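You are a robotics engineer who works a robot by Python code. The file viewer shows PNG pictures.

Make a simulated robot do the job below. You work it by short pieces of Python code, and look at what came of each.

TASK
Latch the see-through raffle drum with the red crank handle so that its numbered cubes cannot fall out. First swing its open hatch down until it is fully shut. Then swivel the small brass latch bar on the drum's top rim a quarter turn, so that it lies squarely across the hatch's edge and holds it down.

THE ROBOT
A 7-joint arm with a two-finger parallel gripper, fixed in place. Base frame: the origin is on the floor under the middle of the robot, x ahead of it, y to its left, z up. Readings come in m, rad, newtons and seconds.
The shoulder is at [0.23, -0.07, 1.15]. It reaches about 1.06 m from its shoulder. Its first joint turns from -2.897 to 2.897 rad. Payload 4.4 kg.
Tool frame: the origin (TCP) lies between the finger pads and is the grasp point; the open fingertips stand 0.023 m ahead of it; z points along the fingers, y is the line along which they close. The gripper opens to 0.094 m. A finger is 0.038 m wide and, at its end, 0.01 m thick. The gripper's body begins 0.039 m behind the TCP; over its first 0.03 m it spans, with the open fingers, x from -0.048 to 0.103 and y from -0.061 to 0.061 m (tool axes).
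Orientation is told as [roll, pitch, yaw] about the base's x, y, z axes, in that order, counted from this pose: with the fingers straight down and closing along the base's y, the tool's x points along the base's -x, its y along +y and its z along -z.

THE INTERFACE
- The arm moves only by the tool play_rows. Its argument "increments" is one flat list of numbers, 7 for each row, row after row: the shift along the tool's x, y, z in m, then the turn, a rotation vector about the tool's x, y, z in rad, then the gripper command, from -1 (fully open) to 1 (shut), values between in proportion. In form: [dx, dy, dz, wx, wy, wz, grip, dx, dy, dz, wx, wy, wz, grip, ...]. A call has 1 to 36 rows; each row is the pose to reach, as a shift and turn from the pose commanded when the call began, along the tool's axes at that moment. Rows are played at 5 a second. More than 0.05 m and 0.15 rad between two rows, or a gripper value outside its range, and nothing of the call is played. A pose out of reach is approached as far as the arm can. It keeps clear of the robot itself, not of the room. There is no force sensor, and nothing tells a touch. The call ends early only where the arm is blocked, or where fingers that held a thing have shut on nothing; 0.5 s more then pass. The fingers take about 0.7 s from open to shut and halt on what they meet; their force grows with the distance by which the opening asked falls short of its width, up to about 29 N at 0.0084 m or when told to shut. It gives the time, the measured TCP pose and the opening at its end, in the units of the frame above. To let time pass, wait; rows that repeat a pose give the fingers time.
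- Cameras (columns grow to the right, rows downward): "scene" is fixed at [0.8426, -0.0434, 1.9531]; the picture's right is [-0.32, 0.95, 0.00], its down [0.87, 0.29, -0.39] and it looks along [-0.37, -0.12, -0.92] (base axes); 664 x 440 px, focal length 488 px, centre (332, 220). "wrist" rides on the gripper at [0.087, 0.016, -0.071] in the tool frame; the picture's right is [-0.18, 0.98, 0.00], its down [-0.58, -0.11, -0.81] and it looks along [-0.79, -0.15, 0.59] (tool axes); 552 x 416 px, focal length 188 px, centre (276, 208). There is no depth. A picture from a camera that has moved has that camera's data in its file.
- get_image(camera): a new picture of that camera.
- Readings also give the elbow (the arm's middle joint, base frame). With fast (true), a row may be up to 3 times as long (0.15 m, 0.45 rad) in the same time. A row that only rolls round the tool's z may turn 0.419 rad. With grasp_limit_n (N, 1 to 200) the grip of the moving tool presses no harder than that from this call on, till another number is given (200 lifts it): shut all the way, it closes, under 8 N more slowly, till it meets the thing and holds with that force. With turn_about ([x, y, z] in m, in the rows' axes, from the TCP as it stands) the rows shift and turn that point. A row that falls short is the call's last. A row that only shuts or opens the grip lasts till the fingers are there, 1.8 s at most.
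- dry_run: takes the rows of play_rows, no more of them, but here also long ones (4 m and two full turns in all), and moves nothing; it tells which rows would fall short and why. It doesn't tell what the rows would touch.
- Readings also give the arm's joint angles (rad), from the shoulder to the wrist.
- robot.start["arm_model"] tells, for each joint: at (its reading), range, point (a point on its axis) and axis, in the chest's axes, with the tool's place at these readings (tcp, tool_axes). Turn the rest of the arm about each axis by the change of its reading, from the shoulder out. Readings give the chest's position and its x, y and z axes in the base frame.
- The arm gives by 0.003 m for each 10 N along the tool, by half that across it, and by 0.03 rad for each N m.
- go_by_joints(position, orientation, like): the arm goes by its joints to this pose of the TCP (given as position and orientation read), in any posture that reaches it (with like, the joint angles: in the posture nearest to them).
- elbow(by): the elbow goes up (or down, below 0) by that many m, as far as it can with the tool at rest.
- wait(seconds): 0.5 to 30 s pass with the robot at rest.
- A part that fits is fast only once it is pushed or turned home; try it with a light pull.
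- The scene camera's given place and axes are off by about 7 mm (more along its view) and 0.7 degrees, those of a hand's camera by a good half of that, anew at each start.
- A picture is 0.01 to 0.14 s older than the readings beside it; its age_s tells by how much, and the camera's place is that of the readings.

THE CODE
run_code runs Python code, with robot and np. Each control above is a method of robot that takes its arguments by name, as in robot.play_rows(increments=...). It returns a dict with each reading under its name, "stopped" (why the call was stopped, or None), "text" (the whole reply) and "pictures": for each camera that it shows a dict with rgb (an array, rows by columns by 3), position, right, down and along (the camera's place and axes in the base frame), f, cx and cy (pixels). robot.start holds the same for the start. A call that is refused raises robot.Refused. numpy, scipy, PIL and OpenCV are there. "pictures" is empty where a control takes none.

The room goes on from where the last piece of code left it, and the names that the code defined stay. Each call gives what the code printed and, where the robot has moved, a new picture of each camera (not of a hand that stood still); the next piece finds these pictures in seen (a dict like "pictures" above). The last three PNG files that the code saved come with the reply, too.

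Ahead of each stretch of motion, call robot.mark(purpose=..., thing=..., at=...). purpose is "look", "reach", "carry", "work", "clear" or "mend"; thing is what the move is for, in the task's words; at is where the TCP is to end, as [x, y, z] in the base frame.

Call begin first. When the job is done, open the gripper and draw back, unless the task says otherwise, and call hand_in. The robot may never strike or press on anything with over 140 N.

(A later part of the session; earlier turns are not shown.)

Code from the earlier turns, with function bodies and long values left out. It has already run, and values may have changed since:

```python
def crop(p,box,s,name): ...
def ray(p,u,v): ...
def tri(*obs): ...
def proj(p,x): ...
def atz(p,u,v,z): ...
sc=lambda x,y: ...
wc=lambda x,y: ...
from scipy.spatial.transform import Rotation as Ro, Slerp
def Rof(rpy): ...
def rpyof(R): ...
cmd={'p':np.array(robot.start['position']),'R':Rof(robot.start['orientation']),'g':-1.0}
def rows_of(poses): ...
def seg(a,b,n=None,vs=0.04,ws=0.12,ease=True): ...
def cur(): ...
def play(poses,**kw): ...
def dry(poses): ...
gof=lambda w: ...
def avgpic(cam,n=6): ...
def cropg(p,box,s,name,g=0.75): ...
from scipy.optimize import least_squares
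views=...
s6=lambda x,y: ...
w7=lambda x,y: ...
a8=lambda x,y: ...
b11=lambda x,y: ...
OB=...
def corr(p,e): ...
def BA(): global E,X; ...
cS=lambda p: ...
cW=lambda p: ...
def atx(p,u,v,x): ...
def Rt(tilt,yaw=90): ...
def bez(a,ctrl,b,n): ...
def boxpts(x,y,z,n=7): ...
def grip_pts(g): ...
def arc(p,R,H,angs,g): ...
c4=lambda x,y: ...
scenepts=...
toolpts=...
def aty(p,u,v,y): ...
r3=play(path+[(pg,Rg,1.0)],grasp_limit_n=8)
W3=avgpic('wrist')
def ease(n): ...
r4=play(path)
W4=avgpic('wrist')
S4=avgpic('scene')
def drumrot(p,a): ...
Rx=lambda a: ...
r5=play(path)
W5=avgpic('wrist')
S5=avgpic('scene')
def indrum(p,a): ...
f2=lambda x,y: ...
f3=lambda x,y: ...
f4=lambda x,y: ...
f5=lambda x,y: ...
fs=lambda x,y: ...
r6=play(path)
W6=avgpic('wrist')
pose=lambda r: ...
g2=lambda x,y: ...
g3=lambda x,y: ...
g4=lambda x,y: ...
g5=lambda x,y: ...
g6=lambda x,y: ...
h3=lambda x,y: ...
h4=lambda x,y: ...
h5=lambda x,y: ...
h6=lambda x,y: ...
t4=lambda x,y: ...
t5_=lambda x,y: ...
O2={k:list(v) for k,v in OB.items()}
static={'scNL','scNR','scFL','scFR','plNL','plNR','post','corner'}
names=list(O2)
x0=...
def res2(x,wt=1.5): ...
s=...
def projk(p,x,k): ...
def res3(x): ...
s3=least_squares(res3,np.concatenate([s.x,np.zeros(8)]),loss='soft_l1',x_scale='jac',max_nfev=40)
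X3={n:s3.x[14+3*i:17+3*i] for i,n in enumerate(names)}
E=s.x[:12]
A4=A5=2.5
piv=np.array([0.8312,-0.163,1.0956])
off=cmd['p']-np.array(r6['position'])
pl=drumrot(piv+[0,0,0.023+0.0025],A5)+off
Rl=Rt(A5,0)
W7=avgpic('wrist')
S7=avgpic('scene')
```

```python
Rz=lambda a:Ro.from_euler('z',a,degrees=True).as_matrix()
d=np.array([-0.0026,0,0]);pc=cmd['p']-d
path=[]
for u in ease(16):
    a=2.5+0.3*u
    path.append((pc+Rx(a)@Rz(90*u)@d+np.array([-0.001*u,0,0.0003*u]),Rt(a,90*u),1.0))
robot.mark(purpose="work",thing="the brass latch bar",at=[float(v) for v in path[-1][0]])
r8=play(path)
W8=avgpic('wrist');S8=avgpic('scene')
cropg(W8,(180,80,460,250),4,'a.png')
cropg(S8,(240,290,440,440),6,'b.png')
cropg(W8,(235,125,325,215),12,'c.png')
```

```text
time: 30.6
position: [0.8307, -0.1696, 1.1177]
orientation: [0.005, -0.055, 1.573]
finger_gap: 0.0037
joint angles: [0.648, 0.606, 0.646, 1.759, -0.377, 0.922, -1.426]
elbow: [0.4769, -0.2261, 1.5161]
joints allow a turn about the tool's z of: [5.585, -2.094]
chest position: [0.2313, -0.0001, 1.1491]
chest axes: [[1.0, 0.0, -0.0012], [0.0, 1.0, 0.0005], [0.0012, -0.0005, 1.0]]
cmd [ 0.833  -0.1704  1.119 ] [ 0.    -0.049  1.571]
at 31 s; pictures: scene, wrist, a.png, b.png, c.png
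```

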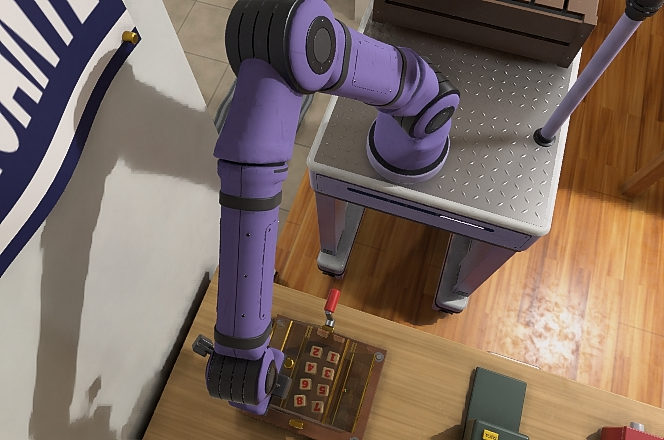

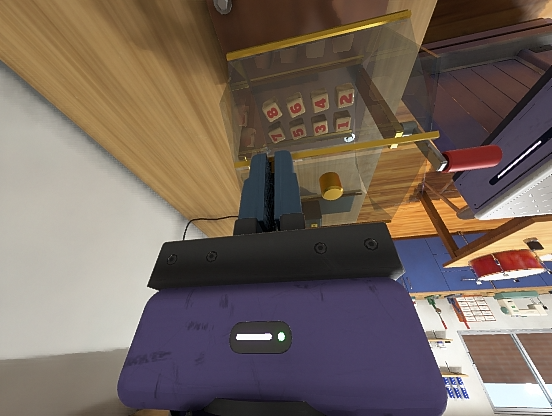

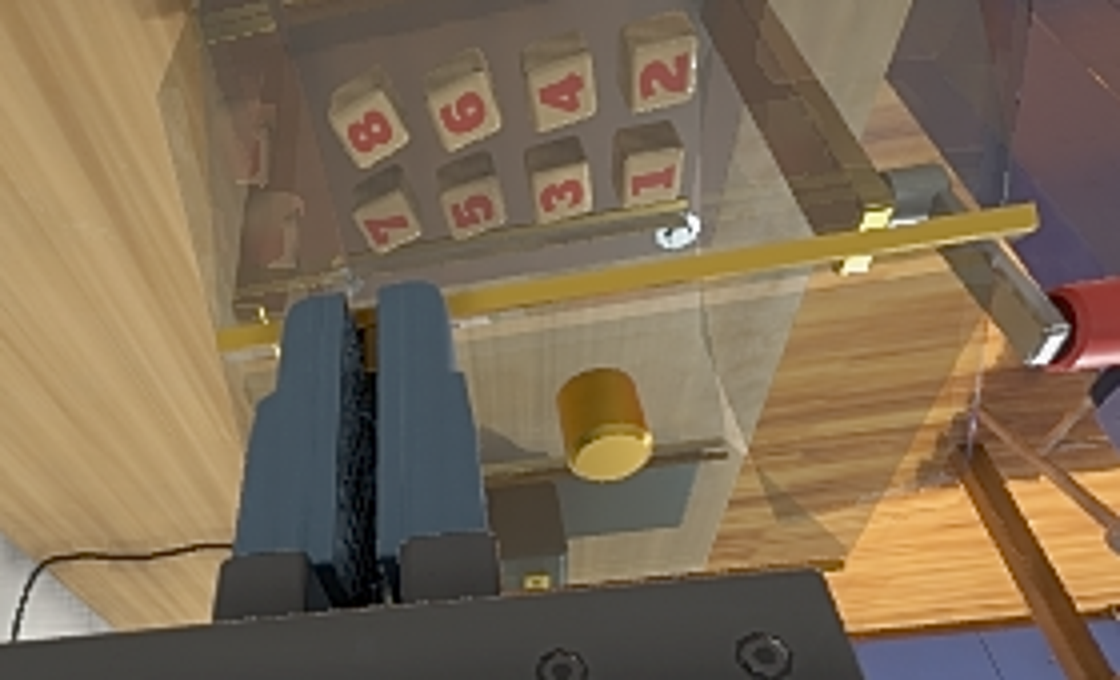

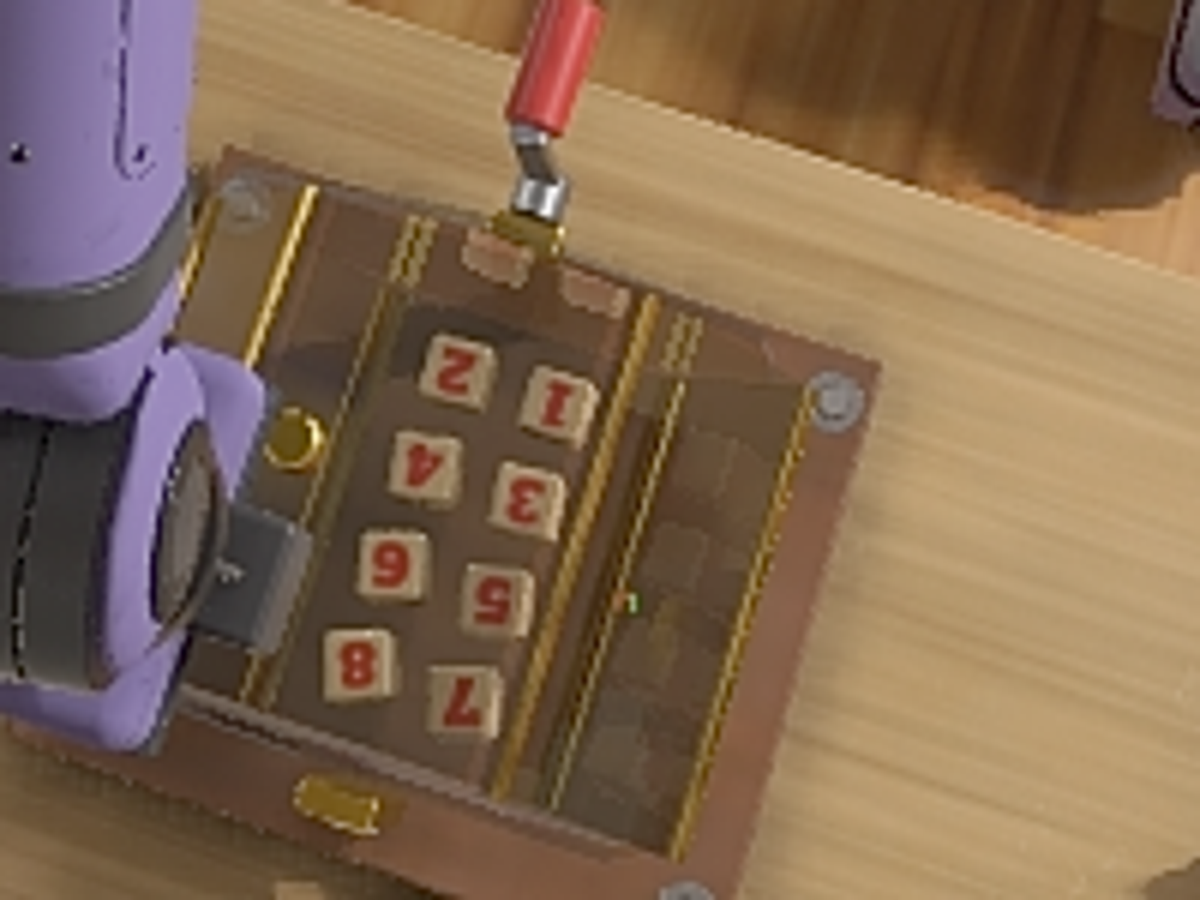

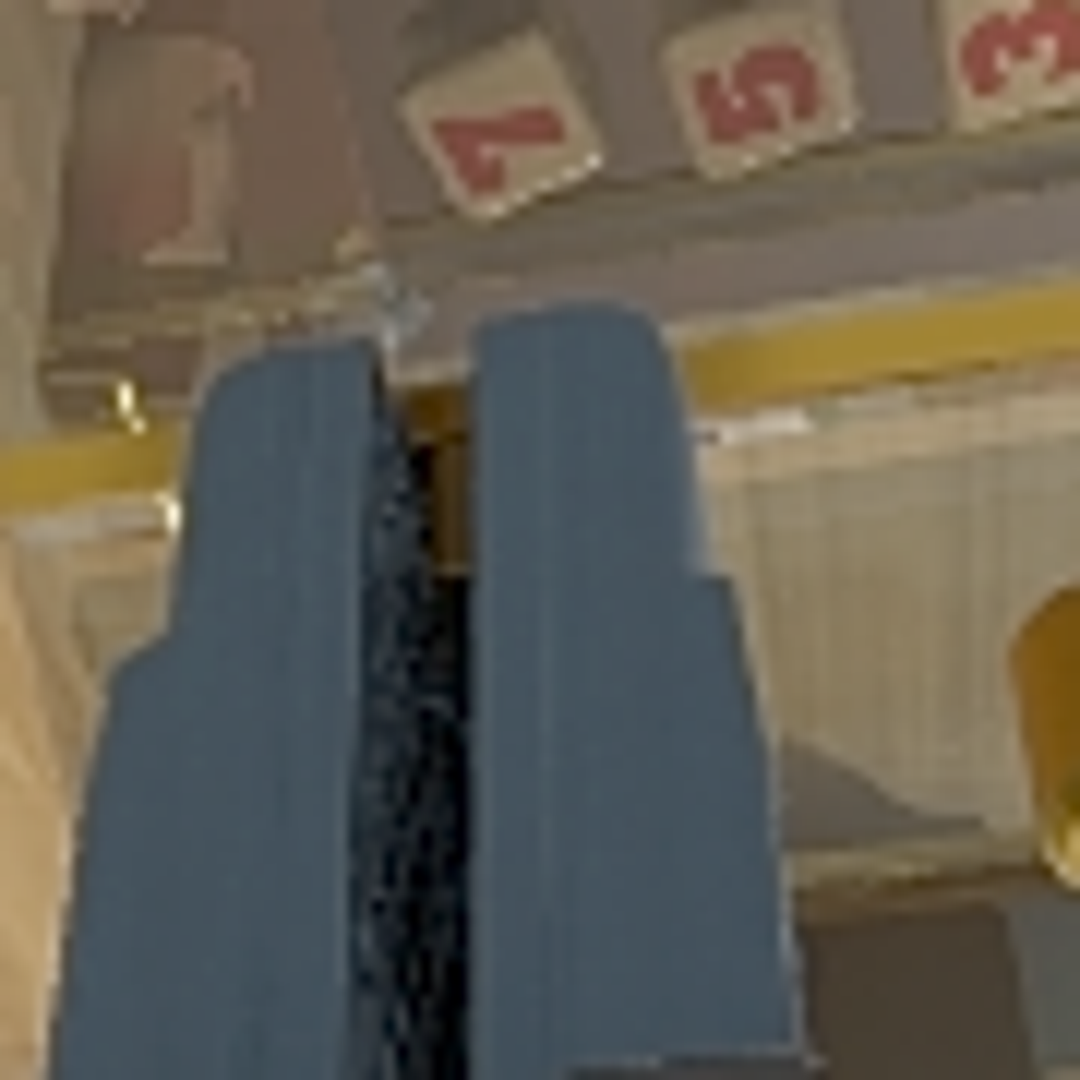

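```python
robot.mark(purpose="clear",thing="the brass latch bar",at=[float(v) for v in cmd['p']])
r9=play([(cmd['p'],cmd['R'],gof(0.024))])
W9=avgpic('wrist')
cropg(W9,(180,80,460,250),4,'a.png')
cropg(W9,(235,125,325,215),12,'c.png')
```

```text
time: 31.2
position: [0.8325, -0.1716, 1.1201]
orientation: [0.002, -0.047, 1.572]
finger_gap: 0.0239
joint angles: [0.642, 0.604, 0.642, 1.754, -0.382, 0.925, -1.422]
elbow: [0.4783, -0.2217, 1.5122]
joints allow a turn about the tool's z of: [5.585, -2.094]
chest position: [0.2316, -0.0003, 1.1491]
chest axes: [[1.0, -0.0001, -0.0014], [0.0001, 1.0, 0.0006], [0.0014, -0.0006, 1.0]]
cmd [ 0.833  -0.1704  1.119 ] [ 0.    -0.049  1.571]
at 31 s; pictures: scene, wrist, a.png, c.png
```

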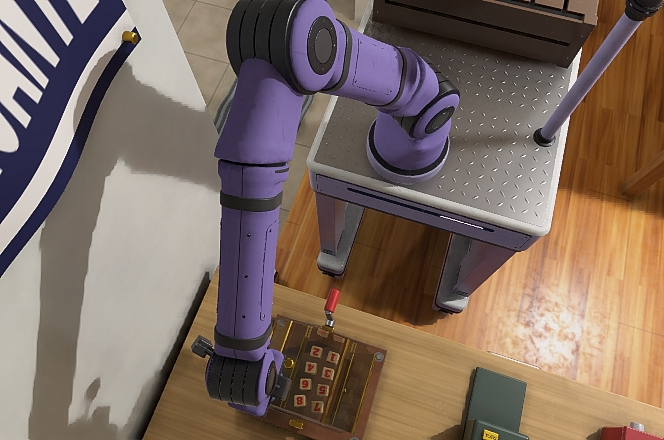

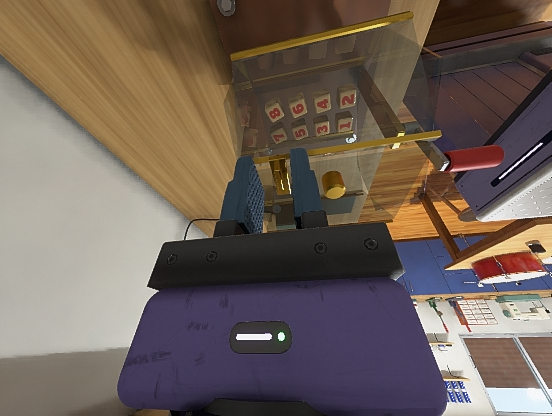

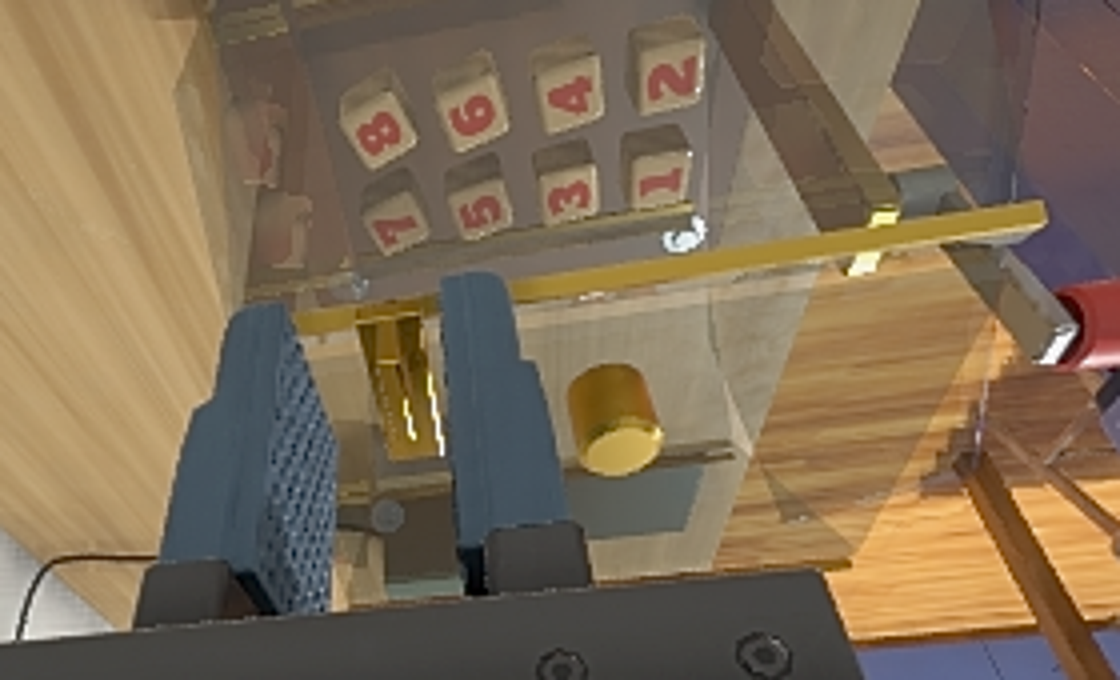

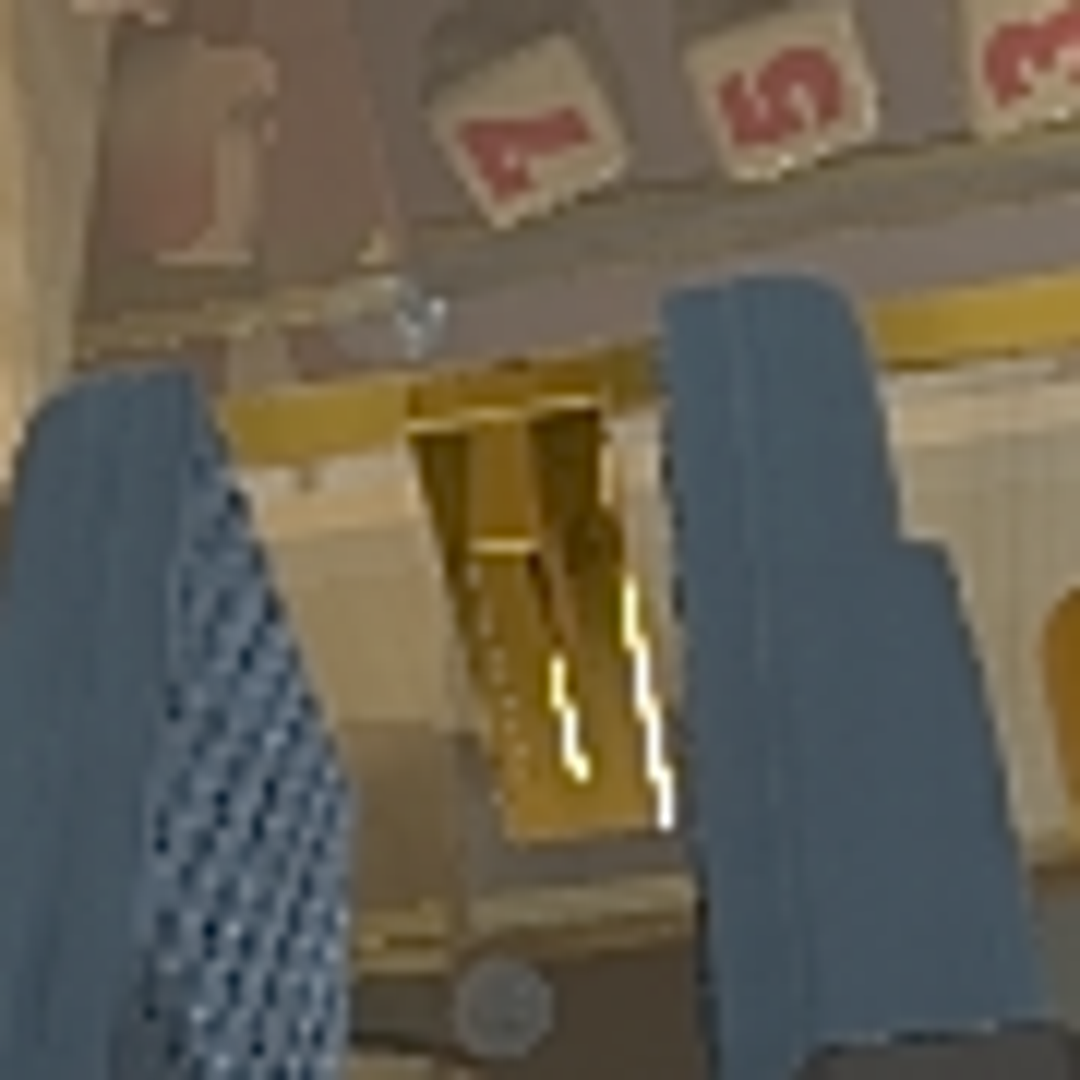

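```python
cam=indrum(cW(W9),4.3)
q=[atz(cam,235+x/12,125+y/12,1.0956) for x,y in [(408,432),(602,400),(515,843),(675,826)]]
v=(q[2]+q[3]-q[0]-q[1])/2;ang=np.degrees(np.arctan2(v[1],v[0]));print(q,ang)
if abs(ang-90)<4:
    end=np.array([0.66,-0.16,1.28])
    path=bez(cur(),[cmd['p']+[0,-0.004,0.09],[0.80,-0.17,1.25]],(end,Rt(0,90),cmd['g']),16)
    g0=cmd['g']
    path=[(p,R,g0+(-1-g0)*np.clip((p[2]-1.15)/0.08,0,1)) for p,R,g in path]
    robot.mark(purpose="clear",thing="the latched raffle drum",at=[float(v) for v in end])
    r10=play(path,grasp_limit_n=200)
    W10=avgpic('wrist');S10=avgpic('scene')
    cropg(S10,(230,275,400,440),6,'a.png')
    cropg(W10,(60,0,320,200),4,'b.png')
```

```text
[array([ 0.8385, -0.1699,  1.0956]), array([ 0.8266, -0.1702,  1.0956]), array([ 0.8385, -0.1317,  1.0956]), array([ 0.8266, -0.1314,  1.0956])] 90.0
time: 34.9
position: [0.6585, -0.1607, 1.2809]
orientation: [0.001, 0.002, 1.568]
finger_gap: 0.0943
joint angles: [0.915, 0.028, 0.721, 2.035, -0.023, 1.086, -1.752]
elbow: [0.2771, -0.0878, 1.6147]
joints allow a turn about the tool's z of: [4.712, -1.222]
chest position: [0.2312, 0.0, 1.1492]
chest axes: [[1.0, 0.0, -0.0011], [0.0, 1.0, 0.0003], [0.0011, -0.0003, 1.0]]
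cmd [ 0.66 -0.16  1.28] [0.    0.    1.571]
at 35 s; pictures: scene, wrist, a.png, b.png
```

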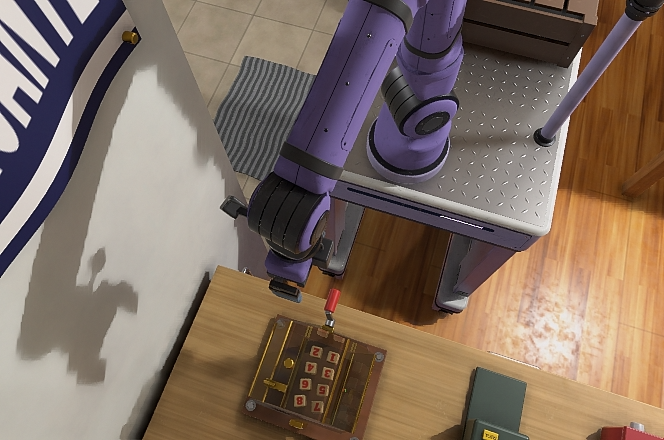

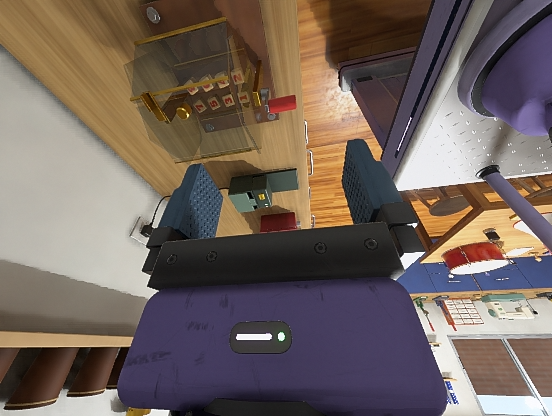

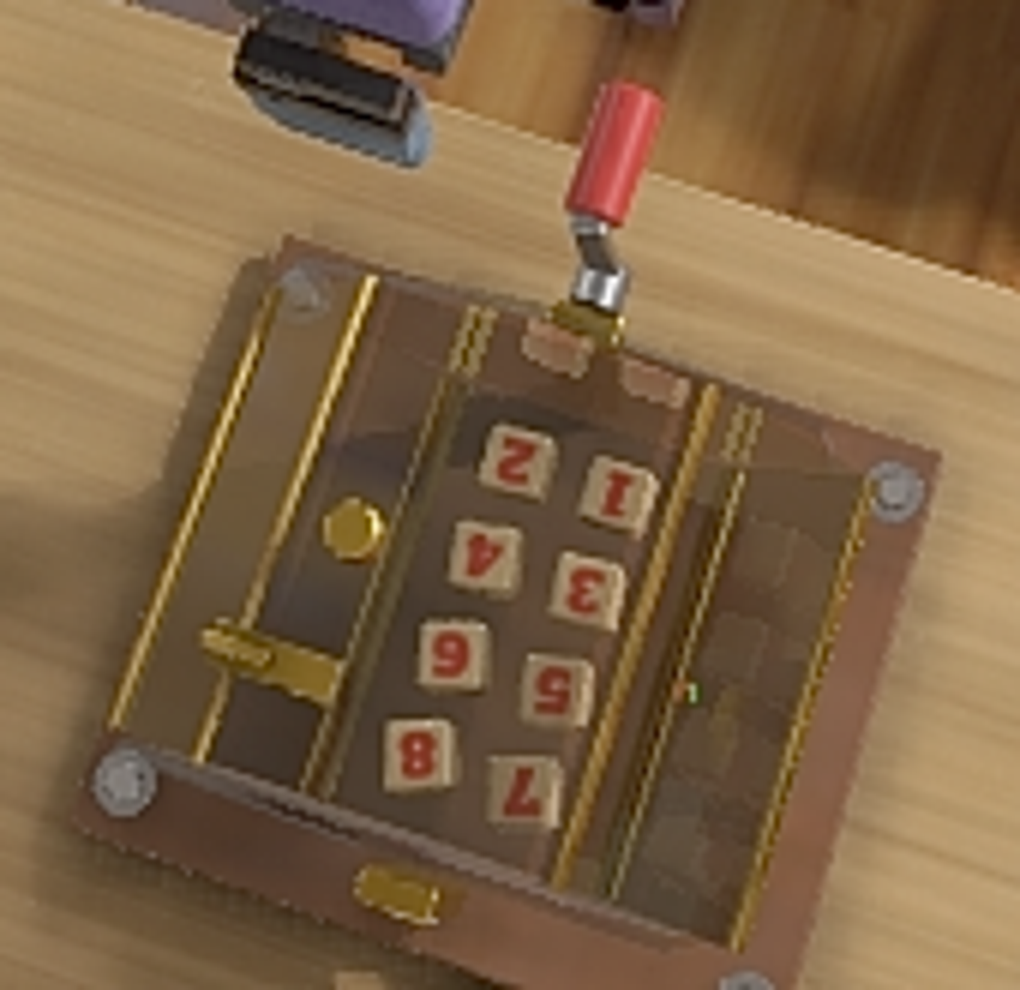

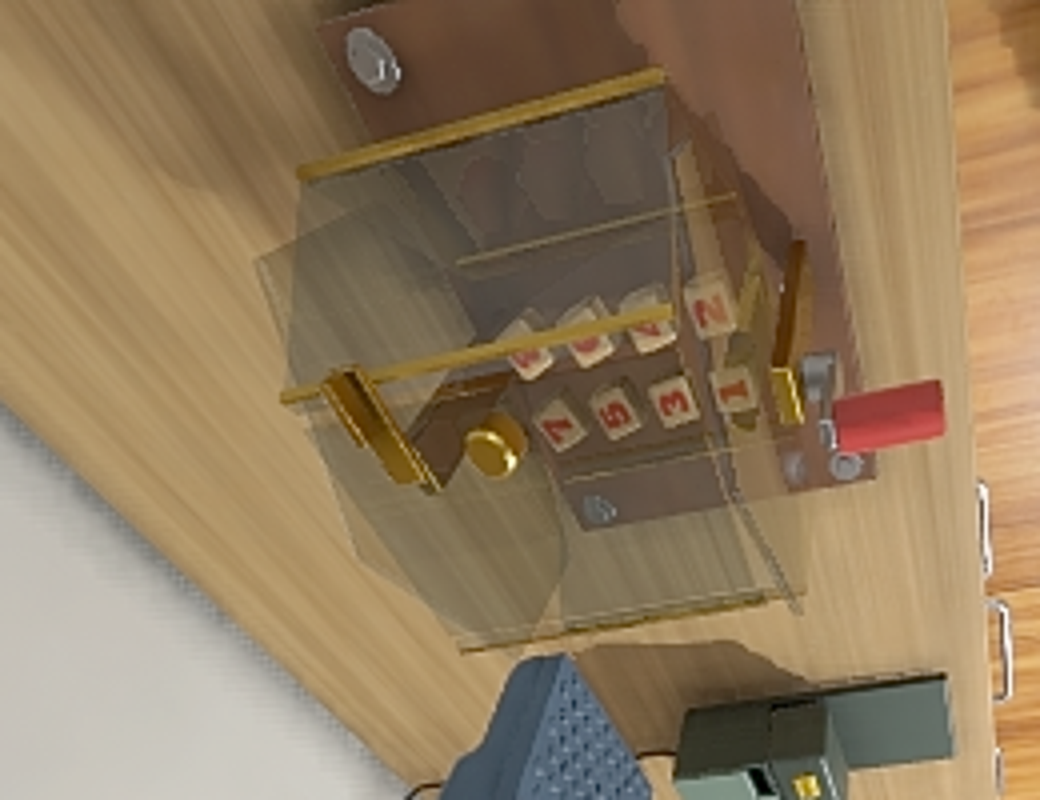

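Request:
hand_in()

```text
Handed in.
```

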